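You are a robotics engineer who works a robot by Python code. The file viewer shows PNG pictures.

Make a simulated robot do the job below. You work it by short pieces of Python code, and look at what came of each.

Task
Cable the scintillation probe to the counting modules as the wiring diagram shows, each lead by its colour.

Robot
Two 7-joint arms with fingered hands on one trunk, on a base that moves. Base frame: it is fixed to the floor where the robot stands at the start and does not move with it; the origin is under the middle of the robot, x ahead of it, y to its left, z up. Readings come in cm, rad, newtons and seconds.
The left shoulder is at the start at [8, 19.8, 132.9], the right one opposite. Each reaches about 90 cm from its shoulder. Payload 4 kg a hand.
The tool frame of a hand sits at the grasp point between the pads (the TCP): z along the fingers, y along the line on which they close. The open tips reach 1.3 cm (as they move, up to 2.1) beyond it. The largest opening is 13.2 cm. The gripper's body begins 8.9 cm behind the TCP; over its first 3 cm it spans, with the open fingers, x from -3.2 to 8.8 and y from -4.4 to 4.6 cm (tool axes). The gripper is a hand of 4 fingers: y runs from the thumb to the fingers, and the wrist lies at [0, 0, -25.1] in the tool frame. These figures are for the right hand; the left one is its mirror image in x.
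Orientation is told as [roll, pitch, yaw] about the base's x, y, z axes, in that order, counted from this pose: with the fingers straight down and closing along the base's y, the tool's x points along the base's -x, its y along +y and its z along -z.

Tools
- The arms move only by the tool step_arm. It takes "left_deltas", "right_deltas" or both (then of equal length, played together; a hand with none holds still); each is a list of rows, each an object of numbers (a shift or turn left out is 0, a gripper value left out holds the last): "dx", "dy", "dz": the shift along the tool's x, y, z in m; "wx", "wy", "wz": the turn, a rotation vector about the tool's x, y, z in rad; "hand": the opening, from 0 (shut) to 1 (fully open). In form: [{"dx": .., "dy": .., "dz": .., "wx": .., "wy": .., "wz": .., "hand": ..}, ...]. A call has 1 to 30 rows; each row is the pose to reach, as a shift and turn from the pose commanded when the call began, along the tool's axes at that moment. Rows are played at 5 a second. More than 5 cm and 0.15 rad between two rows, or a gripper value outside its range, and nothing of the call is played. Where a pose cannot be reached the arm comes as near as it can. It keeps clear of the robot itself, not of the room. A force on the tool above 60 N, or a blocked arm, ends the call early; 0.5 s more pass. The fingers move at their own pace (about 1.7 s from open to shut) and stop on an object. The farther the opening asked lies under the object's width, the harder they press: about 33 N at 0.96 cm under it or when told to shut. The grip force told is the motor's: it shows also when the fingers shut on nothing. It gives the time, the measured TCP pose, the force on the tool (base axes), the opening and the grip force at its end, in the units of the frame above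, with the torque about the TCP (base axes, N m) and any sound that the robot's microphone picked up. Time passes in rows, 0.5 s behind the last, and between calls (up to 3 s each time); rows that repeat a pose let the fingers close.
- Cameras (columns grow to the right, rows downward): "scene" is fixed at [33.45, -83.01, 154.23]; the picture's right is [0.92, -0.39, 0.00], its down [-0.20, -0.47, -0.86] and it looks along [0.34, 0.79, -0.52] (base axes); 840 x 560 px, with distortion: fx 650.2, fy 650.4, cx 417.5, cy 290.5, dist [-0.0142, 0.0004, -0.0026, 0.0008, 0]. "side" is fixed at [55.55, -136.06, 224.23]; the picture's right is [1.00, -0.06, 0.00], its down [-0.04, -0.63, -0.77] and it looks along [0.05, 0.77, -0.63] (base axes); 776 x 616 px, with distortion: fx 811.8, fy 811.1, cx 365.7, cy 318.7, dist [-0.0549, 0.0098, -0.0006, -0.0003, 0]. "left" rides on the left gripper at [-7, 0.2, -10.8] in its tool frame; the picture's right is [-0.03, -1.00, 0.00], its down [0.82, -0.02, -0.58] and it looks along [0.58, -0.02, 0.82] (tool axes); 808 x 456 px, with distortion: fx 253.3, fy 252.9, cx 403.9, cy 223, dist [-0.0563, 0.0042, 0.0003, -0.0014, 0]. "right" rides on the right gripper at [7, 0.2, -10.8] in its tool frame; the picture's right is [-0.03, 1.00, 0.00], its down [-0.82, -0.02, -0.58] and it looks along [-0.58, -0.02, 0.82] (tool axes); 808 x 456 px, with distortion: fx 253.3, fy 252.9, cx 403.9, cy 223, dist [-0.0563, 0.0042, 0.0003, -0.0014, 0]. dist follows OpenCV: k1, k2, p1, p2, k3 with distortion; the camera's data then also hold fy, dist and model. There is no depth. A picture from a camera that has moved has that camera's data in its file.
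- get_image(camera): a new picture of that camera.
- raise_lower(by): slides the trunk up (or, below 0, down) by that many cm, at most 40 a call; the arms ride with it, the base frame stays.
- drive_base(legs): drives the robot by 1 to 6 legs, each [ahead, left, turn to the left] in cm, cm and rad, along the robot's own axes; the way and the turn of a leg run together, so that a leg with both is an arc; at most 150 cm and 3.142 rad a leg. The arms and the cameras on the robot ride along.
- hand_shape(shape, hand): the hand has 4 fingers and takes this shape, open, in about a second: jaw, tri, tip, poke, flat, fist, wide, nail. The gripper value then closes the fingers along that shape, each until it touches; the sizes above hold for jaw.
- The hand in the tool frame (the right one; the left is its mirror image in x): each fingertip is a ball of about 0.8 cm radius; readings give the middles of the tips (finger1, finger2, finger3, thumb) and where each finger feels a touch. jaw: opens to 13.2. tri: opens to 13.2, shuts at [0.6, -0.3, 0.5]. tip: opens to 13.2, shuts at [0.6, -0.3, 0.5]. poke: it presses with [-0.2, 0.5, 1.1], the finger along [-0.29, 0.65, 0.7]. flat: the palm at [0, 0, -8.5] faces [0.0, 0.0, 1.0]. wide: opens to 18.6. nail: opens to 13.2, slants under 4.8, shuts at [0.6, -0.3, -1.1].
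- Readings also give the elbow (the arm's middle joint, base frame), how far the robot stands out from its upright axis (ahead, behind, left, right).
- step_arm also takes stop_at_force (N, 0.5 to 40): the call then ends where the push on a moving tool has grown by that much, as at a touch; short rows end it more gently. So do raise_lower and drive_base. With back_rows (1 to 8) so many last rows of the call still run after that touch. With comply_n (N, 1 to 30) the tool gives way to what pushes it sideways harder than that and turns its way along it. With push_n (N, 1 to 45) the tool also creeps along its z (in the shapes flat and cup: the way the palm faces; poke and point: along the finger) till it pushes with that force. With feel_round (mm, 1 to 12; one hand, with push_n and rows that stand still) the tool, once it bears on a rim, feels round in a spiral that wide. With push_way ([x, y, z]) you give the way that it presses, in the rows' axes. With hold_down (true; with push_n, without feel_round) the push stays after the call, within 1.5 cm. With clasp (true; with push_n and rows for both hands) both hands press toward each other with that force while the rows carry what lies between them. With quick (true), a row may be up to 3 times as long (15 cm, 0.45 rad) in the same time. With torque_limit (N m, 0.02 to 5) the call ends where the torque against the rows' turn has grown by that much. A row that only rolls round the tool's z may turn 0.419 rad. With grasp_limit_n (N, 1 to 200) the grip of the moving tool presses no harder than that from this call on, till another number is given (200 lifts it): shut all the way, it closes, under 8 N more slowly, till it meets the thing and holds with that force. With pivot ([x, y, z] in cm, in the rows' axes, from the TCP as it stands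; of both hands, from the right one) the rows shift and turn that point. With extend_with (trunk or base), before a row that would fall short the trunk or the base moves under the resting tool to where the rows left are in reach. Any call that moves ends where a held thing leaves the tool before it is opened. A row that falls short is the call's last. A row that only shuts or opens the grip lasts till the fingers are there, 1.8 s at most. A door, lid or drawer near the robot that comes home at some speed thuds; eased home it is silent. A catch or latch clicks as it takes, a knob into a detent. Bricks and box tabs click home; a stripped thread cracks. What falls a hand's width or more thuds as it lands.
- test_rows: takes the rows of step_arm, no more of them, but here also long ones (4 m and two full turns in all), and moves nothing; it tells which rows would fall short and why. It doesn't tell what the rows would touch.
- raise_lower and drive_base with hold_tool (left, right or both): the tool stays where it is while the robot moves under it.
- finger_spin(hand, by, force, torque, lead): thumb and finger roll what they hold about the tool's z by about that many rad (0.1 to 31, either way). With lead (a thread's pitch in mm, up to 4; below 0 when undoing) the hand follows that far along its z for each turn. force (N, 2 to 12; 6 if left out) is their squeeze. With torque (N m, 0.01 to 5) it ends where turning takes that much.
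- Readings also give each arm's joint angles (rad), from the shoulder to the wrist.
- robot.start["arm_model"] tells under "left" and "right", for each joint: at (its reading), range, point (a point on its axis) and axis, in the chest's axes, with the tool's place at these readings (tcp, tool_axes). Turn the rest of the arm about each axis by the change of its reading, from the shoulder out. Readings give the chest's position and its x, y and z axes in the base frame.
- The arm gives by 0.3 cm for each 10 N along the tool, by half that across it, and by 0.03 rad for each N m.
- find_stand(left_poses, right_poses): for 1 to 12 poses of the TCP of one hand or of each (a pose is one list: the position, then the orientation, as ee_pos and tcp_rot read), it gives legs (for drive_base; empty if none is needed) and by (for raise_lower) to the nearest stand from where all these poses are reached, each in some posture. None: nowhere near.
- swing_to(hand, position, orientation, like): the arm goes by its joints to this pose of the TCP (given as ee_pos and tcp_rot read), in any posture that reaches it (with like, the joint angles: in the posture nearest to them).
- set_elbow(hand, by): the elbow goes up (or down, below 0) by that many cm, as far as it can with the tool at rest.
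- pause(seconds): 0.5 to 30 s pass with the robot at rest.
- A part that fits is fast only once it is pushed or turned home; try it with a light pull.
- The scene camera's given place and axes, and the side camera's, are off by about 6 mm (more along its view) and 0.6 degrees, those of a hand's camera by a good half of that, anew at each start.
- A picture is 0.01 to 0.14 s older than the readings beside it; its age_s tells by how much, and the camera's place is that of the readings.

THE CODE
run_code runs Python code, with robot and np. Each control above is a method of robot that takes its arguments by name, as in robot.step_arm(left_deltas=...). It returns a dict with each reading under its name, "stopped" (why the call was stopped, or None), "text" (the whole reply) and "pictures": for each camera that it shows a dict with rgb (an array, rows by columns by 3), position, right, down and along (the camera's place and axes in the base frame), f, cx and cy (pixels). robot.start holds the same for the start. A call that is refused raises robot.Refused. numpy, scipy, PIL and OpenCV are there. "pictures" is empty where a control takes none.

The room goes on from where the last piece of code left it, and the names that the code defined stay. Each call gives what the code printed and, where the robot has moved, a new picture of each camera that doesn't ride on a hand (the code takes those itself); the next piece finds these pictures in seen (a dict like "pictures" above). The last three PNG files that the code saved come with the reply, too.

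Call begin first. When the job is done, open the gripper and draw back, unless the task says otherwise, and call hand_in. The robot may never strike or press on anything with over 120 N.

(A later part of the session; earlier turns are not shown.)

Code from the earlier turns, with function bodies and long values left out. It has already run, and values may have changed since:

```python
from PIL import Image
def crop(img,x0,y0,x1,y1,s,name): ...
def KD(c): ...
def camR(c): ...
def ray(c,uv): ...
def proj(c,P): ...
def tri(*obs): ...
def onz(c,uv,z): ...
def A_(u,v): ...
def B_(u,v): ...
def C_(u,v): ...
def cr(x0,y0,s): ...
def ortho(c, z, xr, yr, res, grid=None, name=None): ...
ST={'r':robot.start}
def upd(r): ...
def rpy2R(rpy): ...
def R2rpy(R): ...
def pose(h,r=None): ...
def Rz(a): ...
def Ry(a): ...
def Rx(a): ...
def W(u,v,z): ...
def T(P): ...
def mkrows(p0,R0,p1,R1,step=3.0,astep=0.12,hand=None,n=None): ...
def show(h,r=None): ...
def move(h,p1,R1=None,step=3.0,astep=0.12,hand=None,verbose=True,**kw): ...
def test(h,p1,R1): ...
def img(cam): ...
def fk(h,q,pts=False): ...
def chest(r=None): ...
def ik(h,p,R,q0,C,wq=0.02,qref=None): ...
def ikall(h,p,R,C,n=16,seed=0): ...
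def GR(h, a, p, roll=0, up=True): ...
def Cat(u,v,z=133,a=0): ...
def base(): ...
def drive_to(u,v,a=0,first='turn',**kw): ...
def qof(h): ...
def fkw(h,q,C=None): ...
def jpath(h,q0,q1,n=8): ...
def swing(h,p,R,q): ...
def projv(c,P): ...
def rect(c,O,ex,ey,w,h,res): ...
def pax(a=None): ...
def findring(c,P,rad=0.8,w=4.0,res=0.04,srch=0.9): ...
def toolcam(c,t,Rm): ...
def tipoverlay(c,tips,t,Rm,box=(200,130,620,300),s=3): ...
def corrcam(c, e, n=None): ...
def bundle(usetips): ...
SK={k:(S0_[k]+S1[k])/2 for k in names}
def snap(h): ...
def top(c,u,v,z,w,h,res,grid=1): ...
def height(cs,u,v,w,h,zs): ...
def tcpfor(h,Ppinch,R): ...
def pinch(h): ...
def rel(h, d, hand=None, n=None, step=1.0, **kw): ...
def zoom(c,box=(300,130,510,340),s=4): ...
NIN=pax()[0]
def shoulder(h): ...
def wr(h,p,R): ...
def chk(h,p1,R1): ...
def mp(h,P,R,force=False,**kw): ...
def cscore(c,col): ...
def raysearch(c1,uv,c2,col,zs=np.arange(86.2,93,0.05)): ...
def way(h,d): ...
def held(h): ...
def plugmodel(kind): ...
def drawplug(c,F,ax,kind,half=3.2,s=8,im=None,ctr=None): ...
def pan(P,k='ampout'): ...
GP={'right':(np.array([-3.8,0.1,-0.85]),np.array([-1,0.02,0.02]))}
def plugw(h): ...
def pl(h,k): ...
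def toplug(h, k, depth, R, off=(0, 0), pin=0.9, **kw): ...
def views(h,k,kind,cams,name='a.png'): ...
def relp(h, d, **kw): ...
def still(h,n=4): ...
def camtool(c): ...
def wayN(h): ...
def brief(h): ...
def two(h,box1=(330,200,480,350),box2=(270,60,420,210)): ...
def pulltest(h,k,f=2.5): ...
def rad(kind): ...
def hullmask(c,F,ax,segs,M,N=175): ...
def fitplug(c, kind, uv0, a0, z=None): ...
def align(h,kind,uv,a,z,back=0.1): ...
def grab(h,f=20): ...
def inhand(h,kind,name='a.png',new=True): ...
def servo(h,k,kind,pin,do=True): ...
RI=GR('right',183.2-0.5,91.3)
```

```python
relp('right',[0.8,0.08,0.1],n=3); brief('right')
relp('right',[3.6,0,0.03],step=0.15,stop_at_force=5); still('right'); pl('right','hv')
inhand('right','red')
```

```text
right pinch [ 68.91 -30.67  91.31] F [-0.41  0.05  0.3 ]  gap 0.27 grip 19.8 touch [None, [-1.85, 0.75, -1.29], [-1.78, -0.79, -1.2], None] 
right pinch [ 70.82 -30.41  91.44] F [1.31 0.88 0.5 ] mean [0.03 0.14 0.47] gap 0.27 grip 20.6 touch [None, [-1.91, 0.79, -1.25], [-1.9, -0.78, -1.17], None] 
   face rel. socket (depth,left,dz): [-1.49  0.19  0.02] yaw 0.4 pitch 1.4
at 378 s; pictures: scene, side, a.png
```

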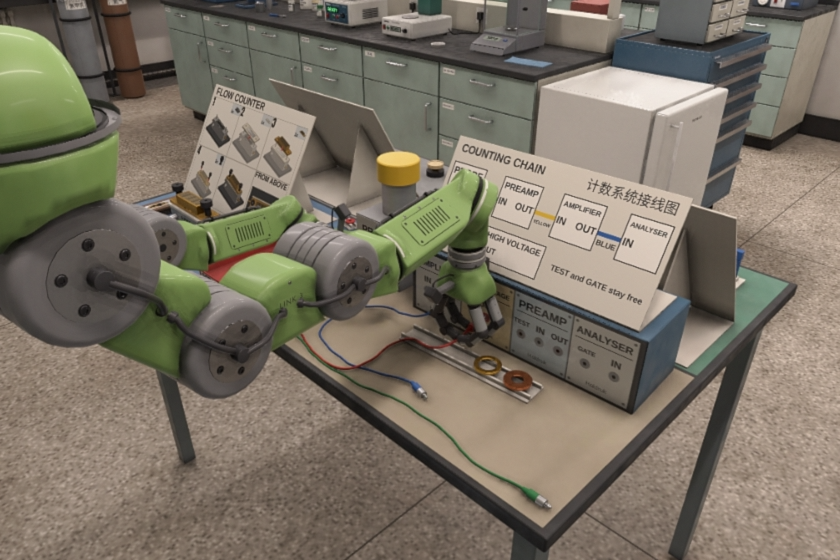

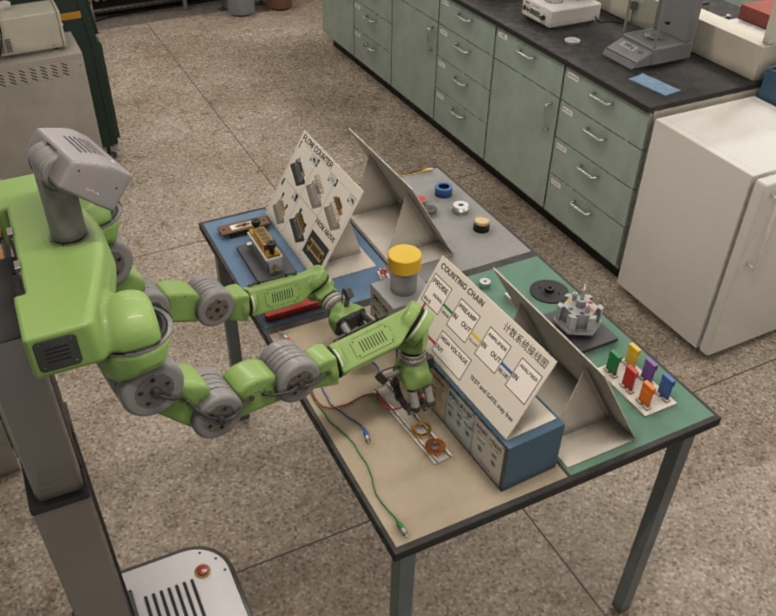

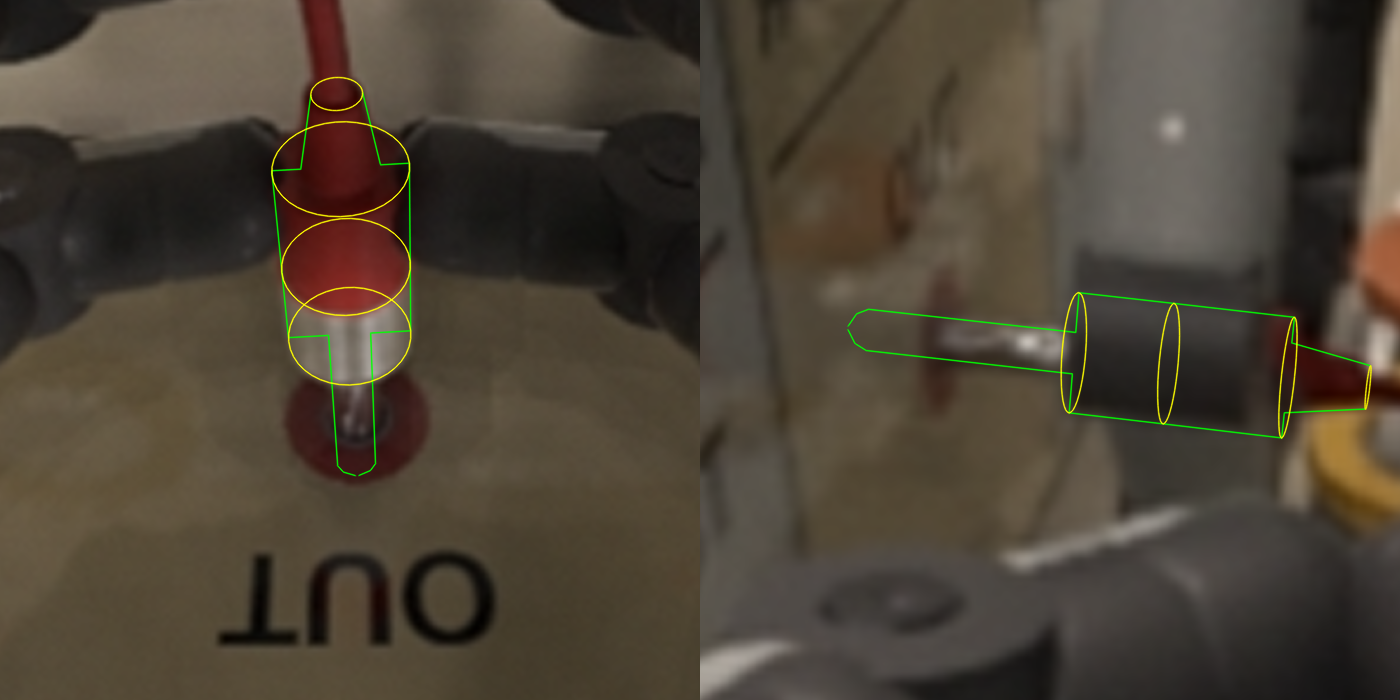

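```python
r=upd(robot.step_arm(right_deltas=[{}]*10,push_n=14,feel_round=1.5,push_way=wayN('right'))); brief('right'); pl('right','hv'); print(r['right_joint angles'])
inhand('right','red')
```

```text
right pinch [ 72.43 -30.4   91.32] F [-4.53 -0.06 -1.  ] mean [-7.2  -0.03 -0.74] gap 0.27 grip 19.5 touch [None, [-1.87, 0.68, -1.25], [-1.78, -0.78, -1.1], None] STOP
   >> ['the right tool went since the first touch: [1.54, 0.76, -0.2]', 'heard: snap', 'stopped in row 10 (right hand): it sank and bears again, or is held from two sides; the commanded pose is now the measured one']
   face rel. socket (depth,left,dz): [0.08 0.11 0.2 ] yaw 0.3 pitch 8.8
[-0.173, 0.6, 0.648, 0.421, 0.543, -1.831, -0.873]
at 384 s; pictures: scene, side, a.png
```

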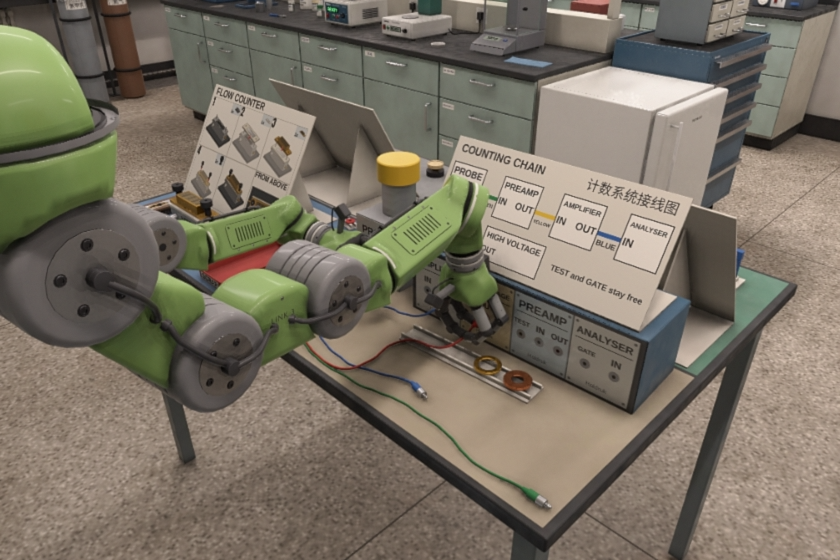

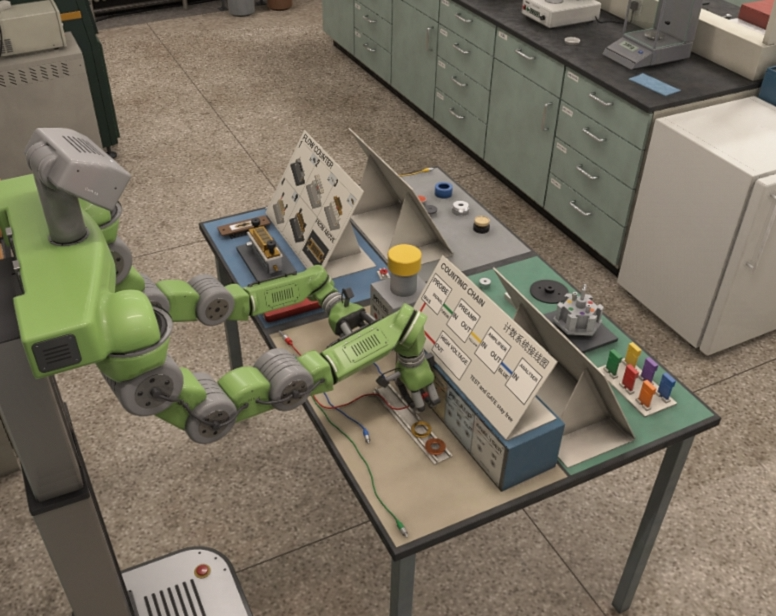

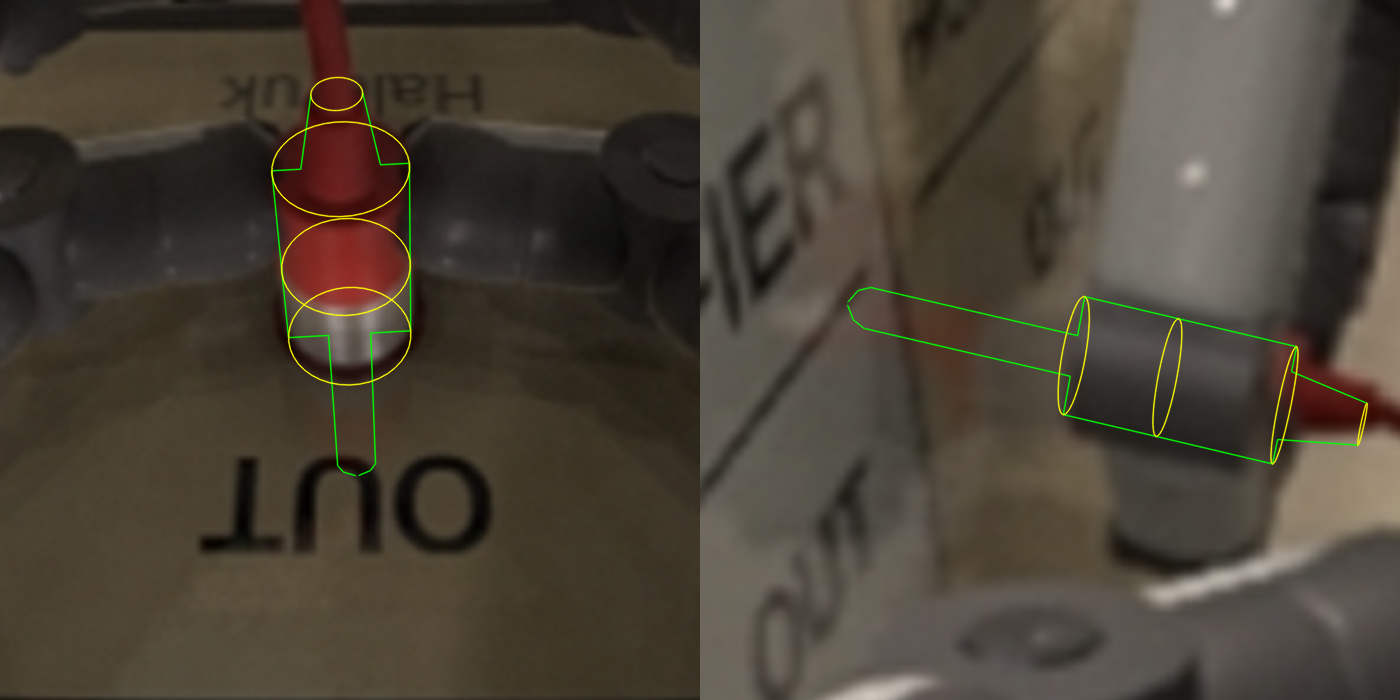

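```python
def release(h,k,opn=0.2,side=0):
    D=h+'_deltas'
    pulltest(h,k)
    upd(robot.step_arm(**{D:[{}]*6},push_n=2,push_way=wayN(h))); brief(h)
    upd(robot.step_arm(**{D:[{'hand':opn}]*3})); brief(h)
    c1=snap(h)
    relp(h,[-0.3,0,0.6],step=0.3); brief(h)
    relp(h,[-0.7,side,2.6],step=0.6); brief(h)
    relp(h,[-4,0,2],step=1); brief(h)
    c2=snap(h); cl=snap('left' if h=='right' else 'right')
    F=SK[k]; im,_=drawplug(cl,F,NIN,'red' if k in('hv','bias') else 'blue',half=3.8)
    Image.fromarray(np.hstack([zoom(c1,(330,190,480,365),4),zoom(c2,(330,190,480,365),4),im])).save('b.png')
release('right','hv',0.22)
```

```text
right pinch [ 72.36 -30.46  91.39] F [ 2.64 -0.39 -0.1 ] mean [ 2.29  0.09 -0.74] gap 0.26 grip 20.0 touch [None, [-1.78, 0.71, -1.19], [-1.75, -0.79, -1.2], None] 
   face rel. socket (depth,left,dz): [0.01 0.06 0.27] yaw 0.3 pitch 8.7
right pinch [ 72.41 -30.47  91.35] F [-2.73 -0.12 -0.5 ] mean [-1.54  0.14  0.02] gap 0.26 grip 20.4 touch [None, [-1.78, 0.65, -1.27], [-1.83, -0.84, -1.14], None] 
right pinch [ 72.5  -30.4   91.37] F [-0.06 -1.26 -0.3 ] mean [-1.02  0.26 -0.1 ] gap 2.96 grip 0.0 touch None 
right pinch [ 72.23 -30.35  92.06] F [0.39 0.17 0.3 ]  gap 2.96 grip 0.0 touch None 
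right pinch [ 71.42 -30.47  94.67] F [-0.48 -0.13  0.  ]  gap 2.96 grip 0.1 touch None 
right pinch [ 67.49 -30.68  96.58] F [0.2  0.24 0.3 ]  gap 2.96 grip 0.1 touch None
at 393 s; pictures: scene, side, b.png
```

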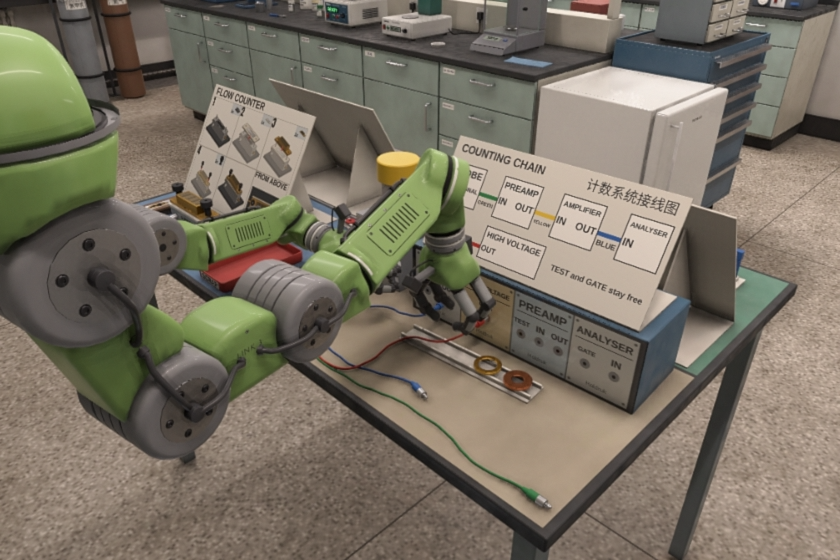

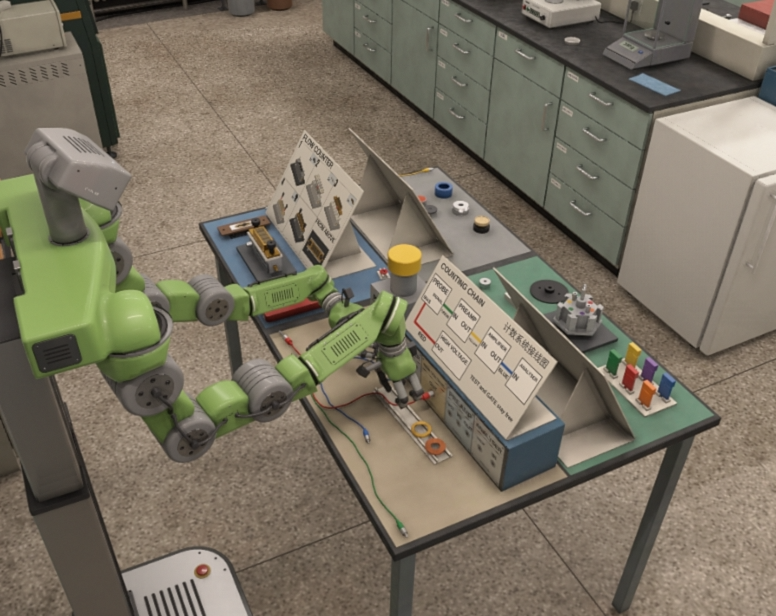

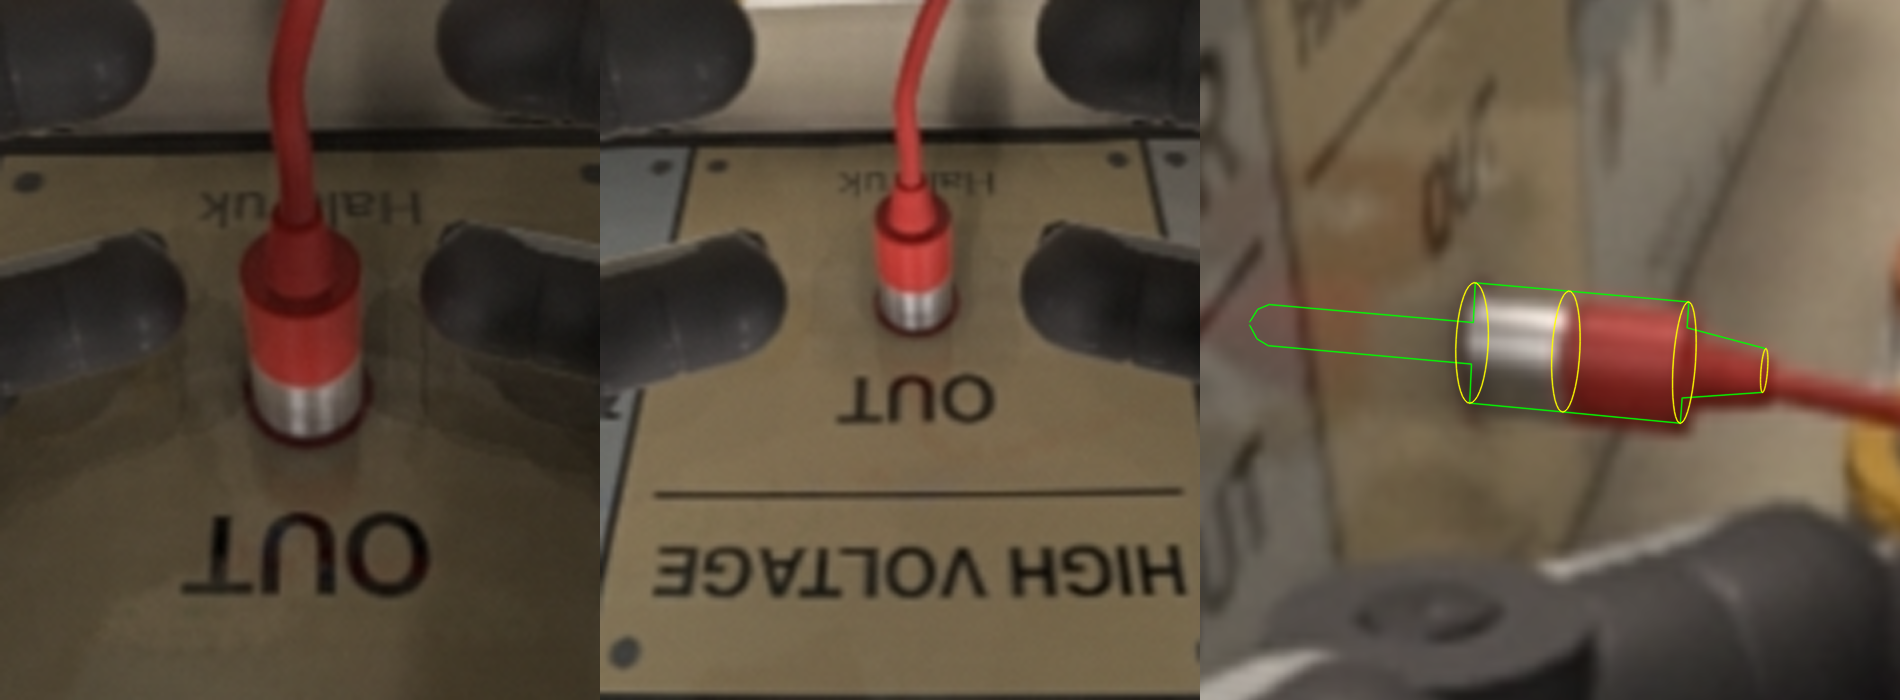

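```python
mp('left',(64,0,103),GR('left',-72,18),step=2)
mp('right',(61,-33,96),GR('right',130,90),step=2)
r=drive_to(8,-26,0,hold_tool='both')
mp('right',(57.5,-30,93),GR('right',77,90),step=2)
mp('right',(57.2,-31.3,90),GR('right',77,90),step=1.5,stop_at_force=4)
c=snap('right'); x,im=fitplug(c,'blue',(57.2,-31.5),-103); print(x)
Image.fromarray(im).save('a.png'); Image.fromarray(c['rgb']).save('b.png')
```

```text
left pinch [ 64.04  -0.18 102.83] F [-0.62  0.35  0.3 ]  gap 0.0 grip 4.4 touch None 
    q [0.436, 0.236, 0.909, 0.567, 2.023, -2.152, 0.845] reach 51 60
right pinch [ 61.05 -32.96  96.05] F [-0.03  0.76 -0.1 ]  gap 2.96 grip 0.0 touch None 
    q [-0.171, 0.152, 1.356, 0.274, 0.794, -2.225, 0.264] reach 50 54
base [  7.68 -26.36] 0.1286215378927873 None [60.2, 27.5, 52.9, 28.1]
right pinch [ 57.6  -30.15  93.01] F [-0.63 -0.51 -0.6 ]  gap 2.96 grip 0.0 touch None 
    q [-0.396, -0.166, 1.677, 0.168, 0.695, -2.061, 1.319] reach 45 47
right pinch [ 57.18 -31.34  90.01] F [-0.19  0.07  1.1 ]  gap 2.96 grip 0.0 touch None 
    q [-0.375, -0.216, 1.637, 0.204, 0.653, -1.984, 1.255] reach 44 48
[  56.67  -31.48 -102.07]
at 404 s; pictures: scene, side, a.png, b.png
```

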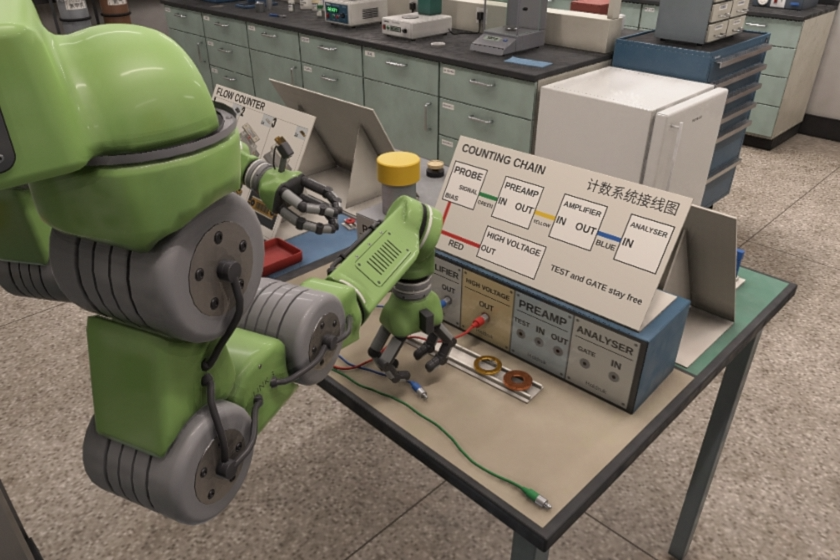

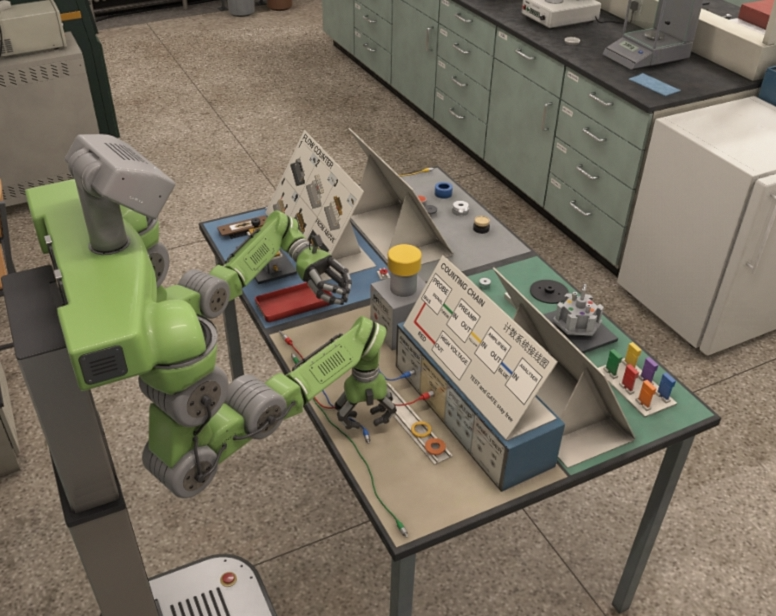

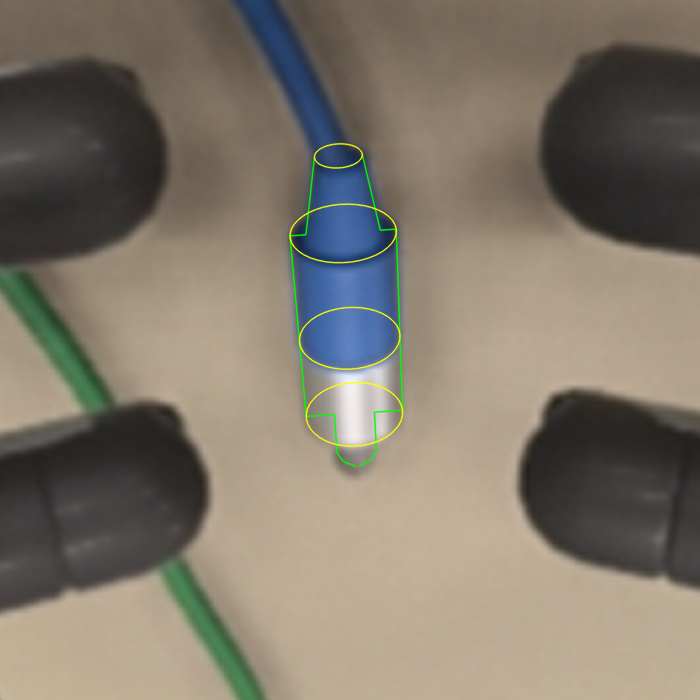

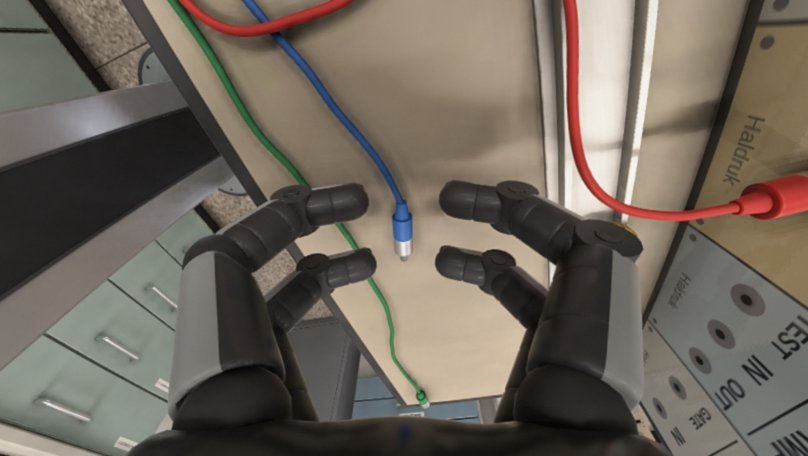

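```python
upd(robot.step_arm(right_deltas=[{'hand':0.195}]))
x,im1=align('right','blue',x[:2],x[2],88.3,back=0.15)
x,im2=align('right','blue',x[:2],x[2],87.5,back=0.15)
upd(robot.step_arm(right_deltas=[{}]*8,push_n=3)); brief('right'); c=snap('right')
Image.fromarray(np.hstack([im2,zoom(c,(280,140,520,315),4)])).save('a.png')
```

```text
plug [  56.68  -31.5  -102.03] corr [-0.12  0.07]
right pinch [ 57.07 -31.25  88.23] F [ 0.26  0.11 -0.1 ]  gap 2.42 grip 0.1 touch None 
    q [-0.379, -0.216, 1.595, 0.215, 0.63, -1.943, 1.218] reach 44 48
plug [  56.85  -31.33 -102.26] corr [0.01 0.13]
right pinch [ 56.98 -31.1   87.54] F [ 0.56 -0.22 -0.2 ]  gap 2.42 grip 0.1 touch None 
    q [-0.382, -0.215, 1.576, 0.218, 0.621, -1.923, 1.211] reach 44 49
right pinch [ 57.   -31.14  86.69] F [0.5  0.45 3.3 ] mean [0.22 0.03 0.99] gap 2.45 grip 0.1 touch [[1.82, 1.75, -0.25], [-1.84, 1.73, -0.28], [-1.95, -1.71, -0.2], [1.97, -1.88, -0.25]]
at 409 s; pictures: scene, side, a.png
```

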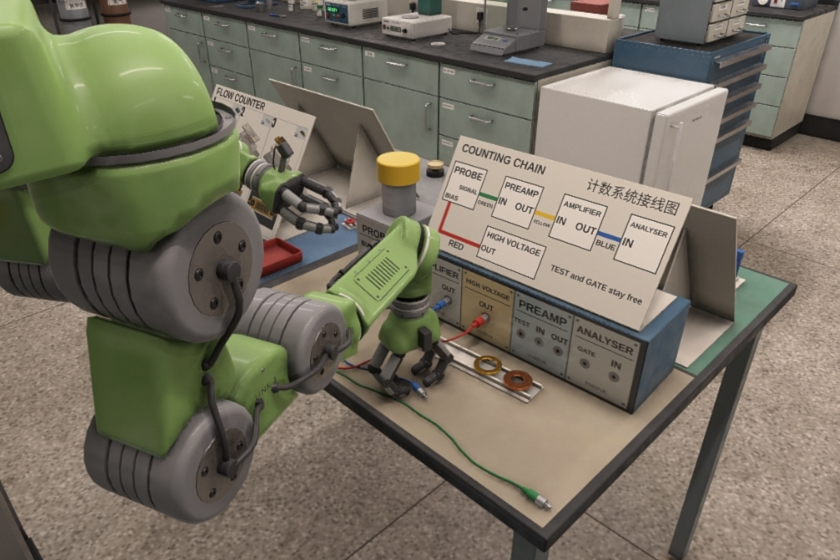

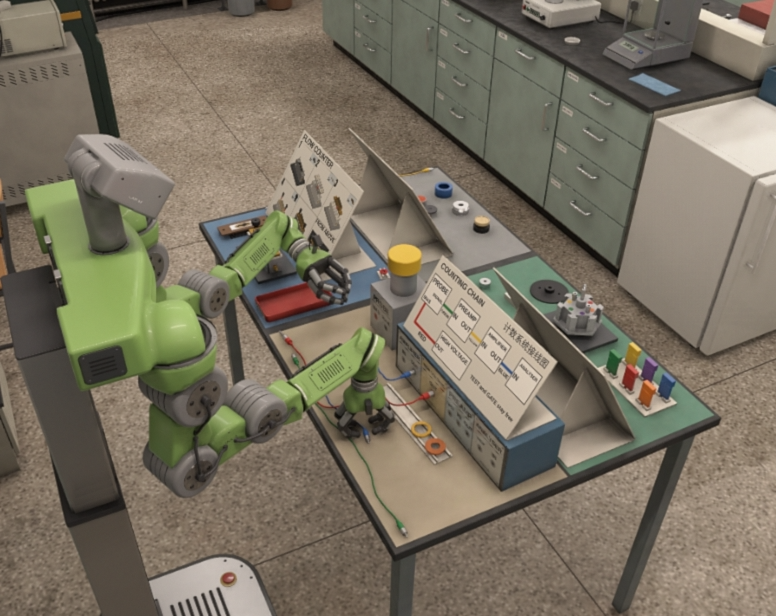

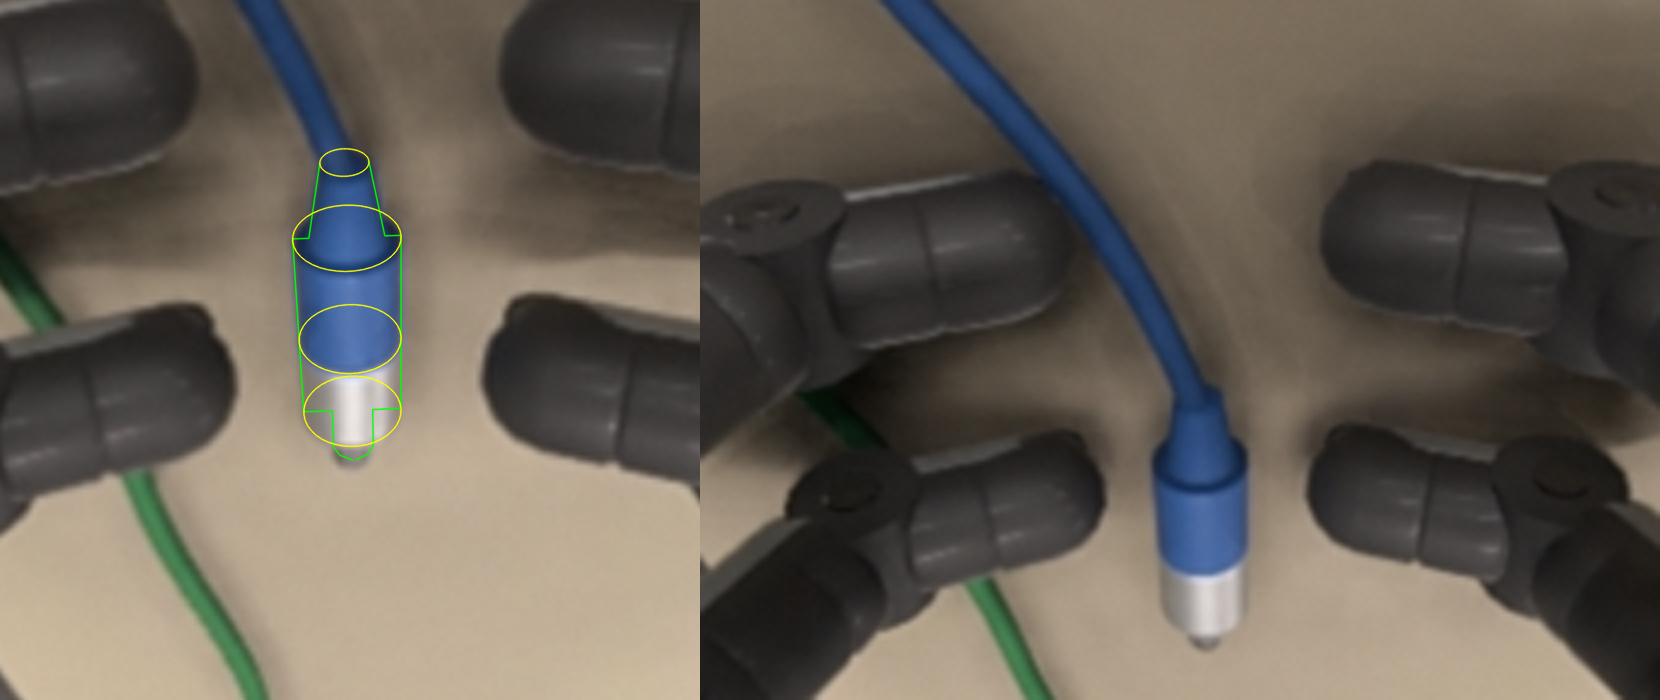

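```python
rel('right',[-0.08,-0.16,0.25],n=2)
c=grab('right')
```

```text
right pinch [ 57.04 -31.27  86.82] F [0.33 0.84 3.  ] mean [0.12 0.44 2.61] gap 2.63 grip 0.0 touch [[1.87, 1.73, -0.36], [-1.79, 1.75, -0.28], None, [1.84, -2.06, -0.28]] 
right pinch [ 57.05 -31.31  86.81] F [1.37 0.22 1.5 ] mean [-0.16 -0.01  3.56] gap 0.43 grip 5.5 touch [[1.81, 0.61, -0.26], [-1.92, 0.59, -1.02], [-1.85, -0.58, -1.1], [1.8, -0.9, -0.32]] 
right pinch [ 56.87 -31.28  88.42] F [ 0.47 -0.72  0.5 ]  gap 0.38 grip 4.6 touch [None, [-1.91, 0.63, -1.08], [-1.86, -0.52, -1.08], None] 
right pinch [ 56.87 -31.28  88.41] F [ 0.37 -0.15 -0.8 ] mean [ 0.25 -0.01 -0.08] gap 0.23 grip 20.3 touch [None, [-1.92, 0.56, -1.04], [-1.83, -0.61, -1.05], None] 
[[1.78, 0.42, -1.07], [-1.74, 0.96, -1.2], [-1.86, -1.14, -1.21], [1.84, -0.91, -1.05]]
at 418 s; pictures: scene, side, b.png
```

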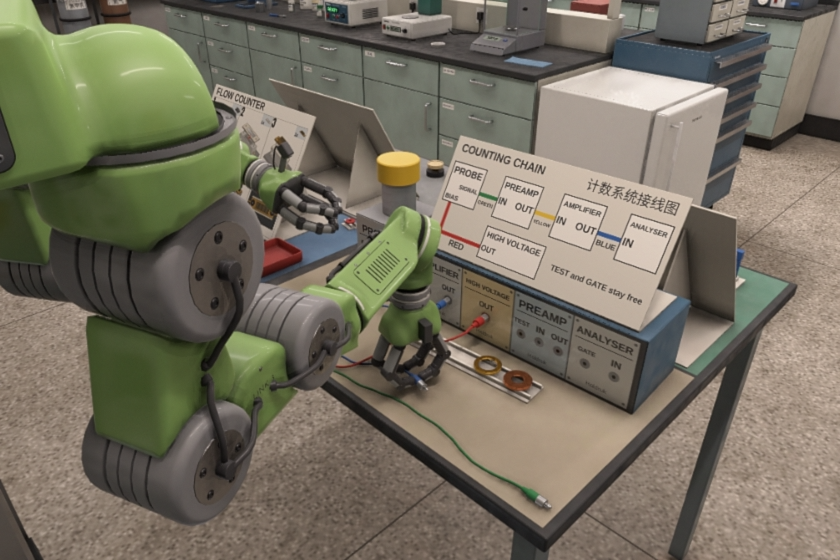

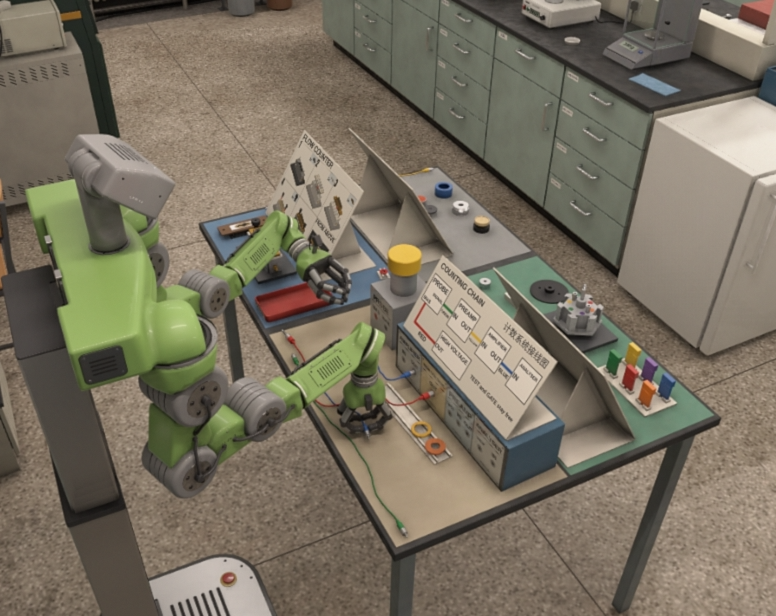

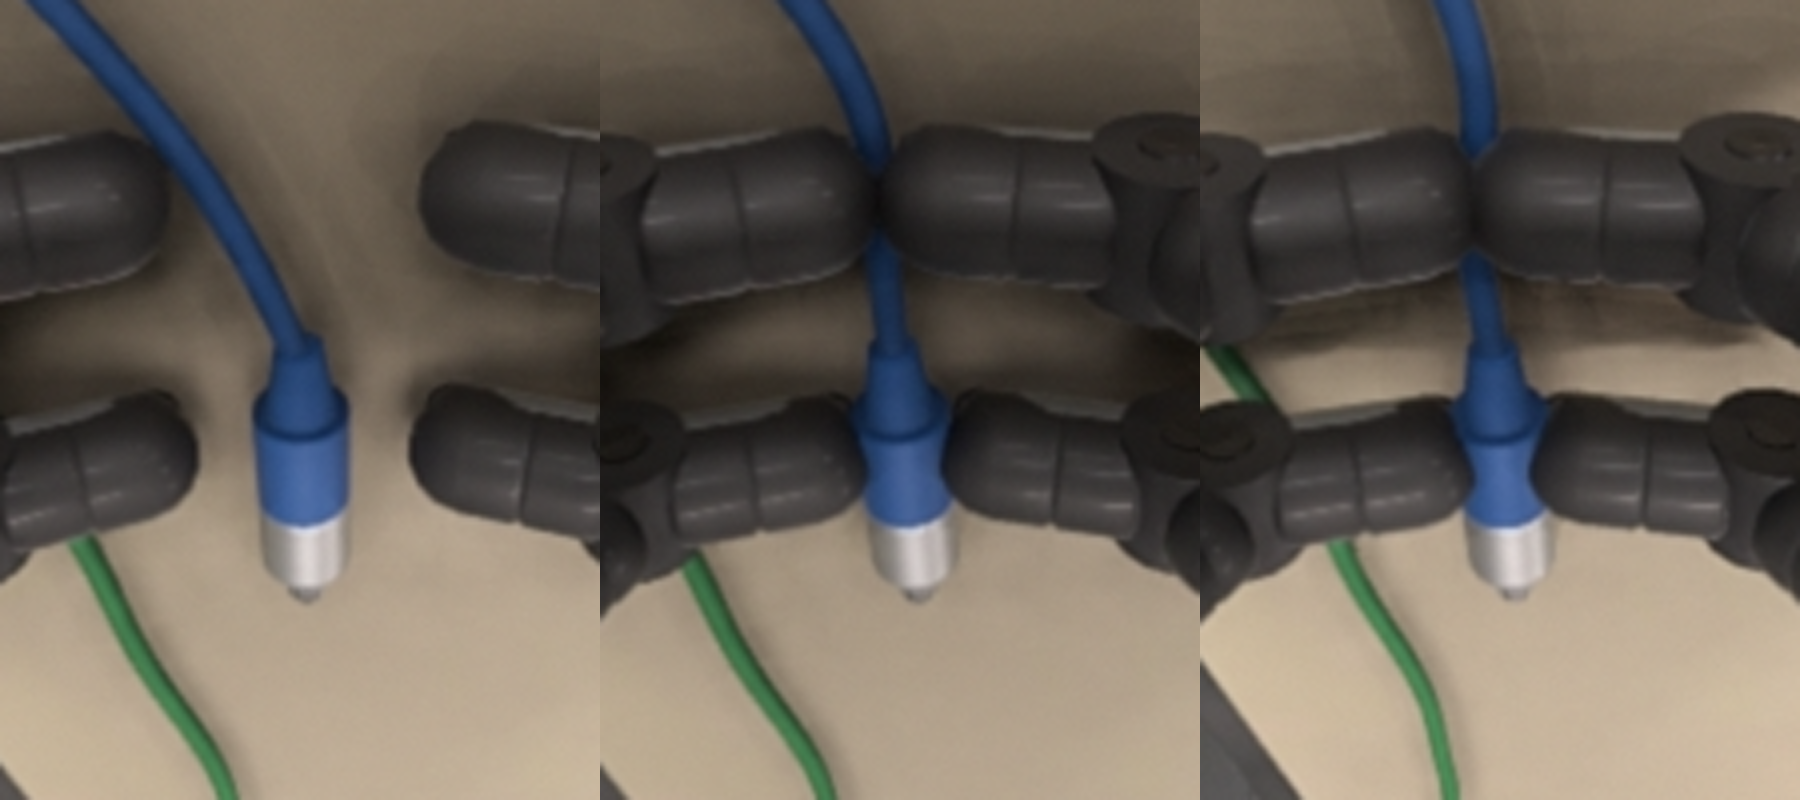

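```python
for P,a in [((58,-41,89.5),90),((60,-50,90.5),125),((66,-55.3,91.7),182.5)]:
    mp('right',P,GR('right',a,90),step=1,astep=0.07,stop_at_force=3)
    if not held('right') or ST['r']['stopped']: print('CHECK'); break
cl=snap('left'); c=snap('right')
Image.fromarray(np.vstack([c['rgb'],cl['rgb']])).save('a.png')
```

```text
right pinch [ 58.28 -40.99  89.33] F [ 0.69 -0.7  -0.3 ]  gap 0.23 grip 20.1 touch [None, [-1.92, 0.49, -1.01], [-1.79, -0.57, -0.98], None] 
    q [-0.155, -0.333, 1.667, 0.3, 0.665, -2.0, 0.815] reach 42 48
right pinch [ 60.05 -50.08  90.59] F [-1.09 -0.33  0.  ]  gap 0.23 grip 20.4 touch [None, [-1.93, 0.44, -1.06], [-1.75, -0.59, -1.03], None] 
    q [0.066, -0.323, 1.611, 0.412, 0.716, -2.096, 0.038] reach 42 46
right pinch [ 65.84 -55.26  91.75] F [ 0.04  0.09 -0.1 ]  gap 0.22 grip 19.5 touch [None, [-1.89, 0.55, -0.92], [-1.82, -0.65, -1.0], None] 
    q [0.195, 0.037, 1.276, 0.438, 0.757, -2.175, -1.051] reach 43 51
at 431 s; pictures: scene, side, a.png
```

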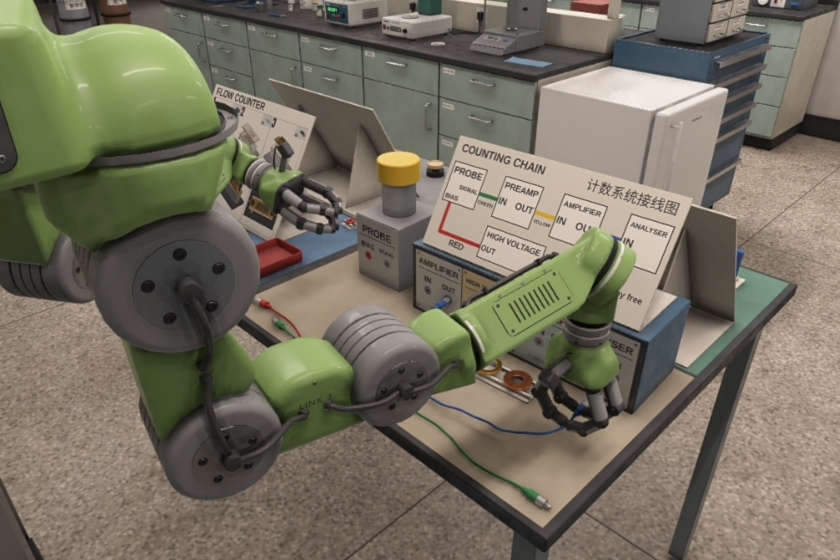

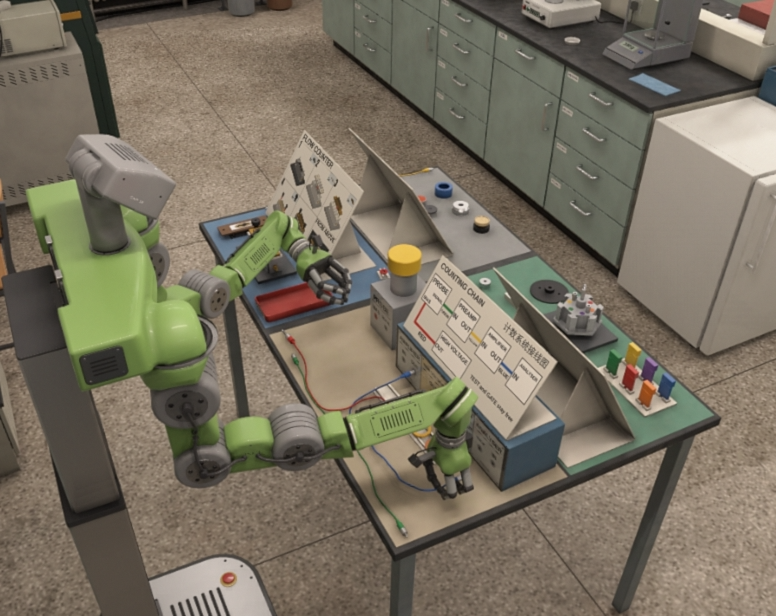

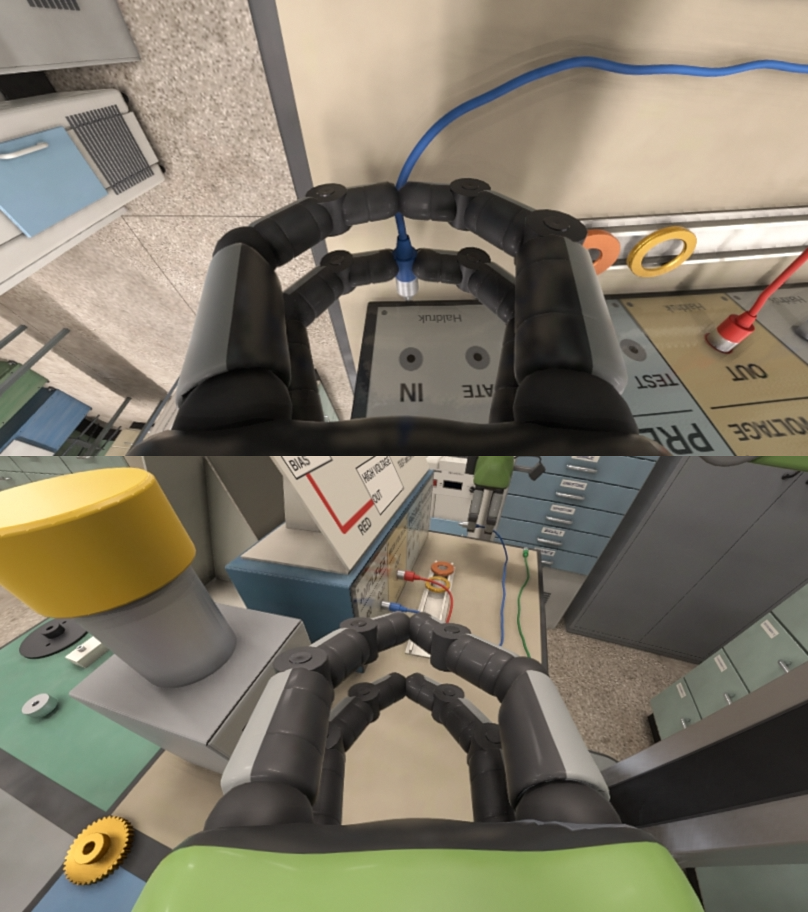

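```python
mp('left',(65,-20,99),GR('left',-76,14),step=2.5)
mp('left',(67.5,-38,95.8),GR('left',-80,12),step=2,stop_at_force=4)
GP['right']=(np.array([-3.85,0.0,-0.92]),np.array([-1,0.0,0.02]))
RI=GR('right',183.2,92.5)
toplug('right','anin',-5,RI,step=0.8,stop_at_force=3)
inhand('right','blue')
```

```text
left pinch [ 65.03 -19.85  99.12] F [ 0.37  0.39 -0.8 ]  gap 0.0 grip 5.0 touch None 
    q [0.199, -0.122, 1.014, 0.791, 1.925, -1.887, 0.716] reach 44 53
left pinch [ 67.48 -38.09  95.68] F [ 0.94  0.49 -0.3 ]  gap 0.0 grip 5.4 touch None 
    q [-0.188, 0.126, 0.766, 0.651, 1.766, -1.433, 0.464] reach 44 56
right pinch [ 69.09 -55.33  91.78] F [-0.08  0.89  0.3 ]  gap 0.12 grip 19.9 touch [None, [-1.89, 0.45, -0.99], [-1.83, -0.58, -1.0], None] 
   face rel. socket (depth,left,dz): [-4.95 -0.03  0.15] yaw 0.1 pitch 1.1
at 443 s; pictures: scene, side, a.png
```

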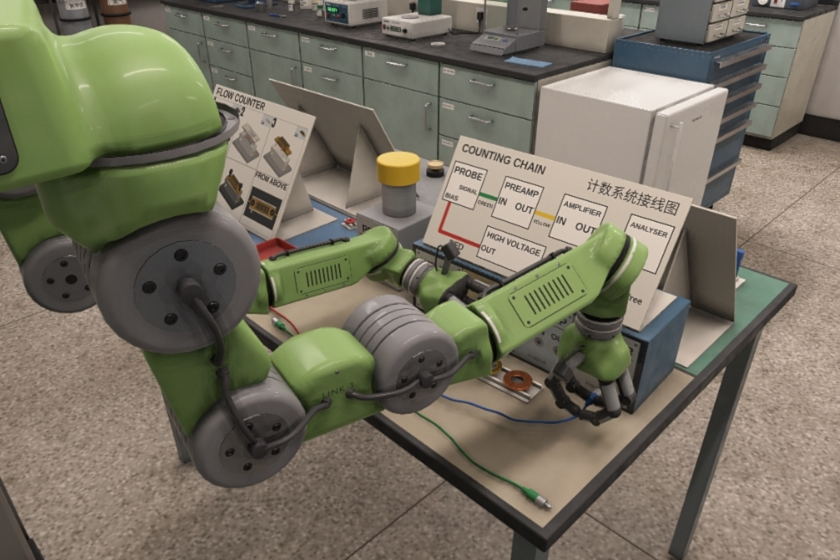

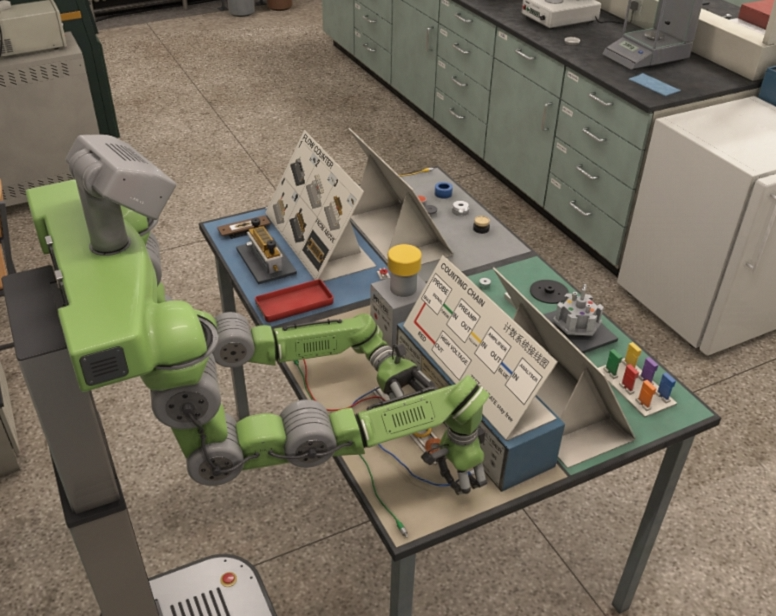

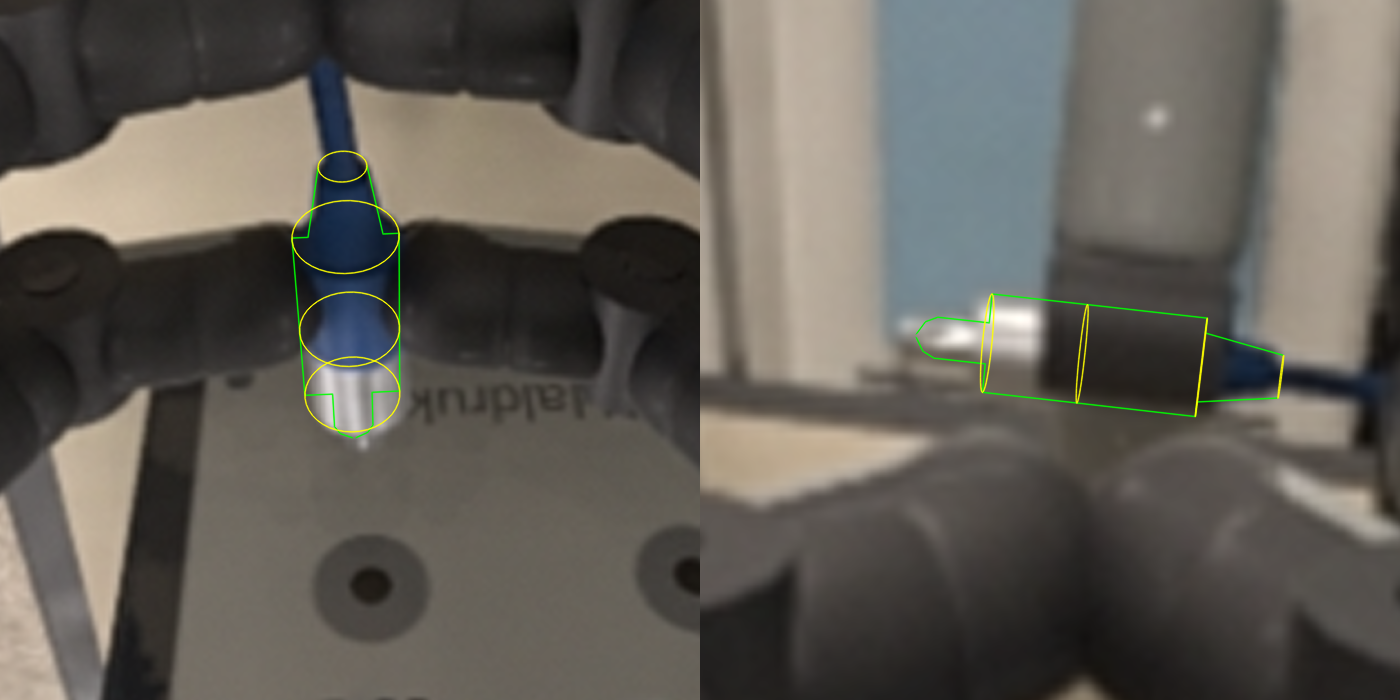

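```python
GP['right']=(np.array([-3.93,0.04,-0.94]),np.array([-1,0.02,0.02]))
RI=GR('right',183.2-1,92.5)
toplug('right','anin',-3.0,RI,pin=1.0,step=0.8,stop_at_force=3)
e=servo('right','anin','blue',1.0)
e=servo('right','anin','blue',1.0,False)
print(wr('right',*pose('right')))
inhand('right','blue')
```

```text
right pinch [ 71.01 -54.98  91.45] F [ 0.45 -0.5  -0.3 ]  gap 0.08 grip 20.2 touch [None, [-1.96, 0.52, -0.97], [-1.88, -0.63, -1.01], None] 
   face rel. socket (depth,left,dz): [-2.93  0.21 -0.14] yaw 0.2 pitch 1.6
ring score 21 r 0.92 ring-SK [-0.   -0.02 -0.26] ring - tip (depth,left,up) [ 2.17  0.05 -0.05]
right pinch [ 71.02 -54.99  91.46] F [ 0.43 -0.27  0.1 ]  gap 0.08 grip 20.3 touch [None, [-1.89, 0.46, -0.94], [-1.79, -0.59, -1.11], None] 
ring score 19 r 0.92 ring-SK [ 0.   -0.02 -0.26] ring - tip (depth,left,up) [ 2.16  0.05 -0.07]
(np.float64(52.3946250104437), np.float64(-15.943468184252097), np.float64(54.76669524197412))
at 446 s; pictures: scene, side, a.png
```

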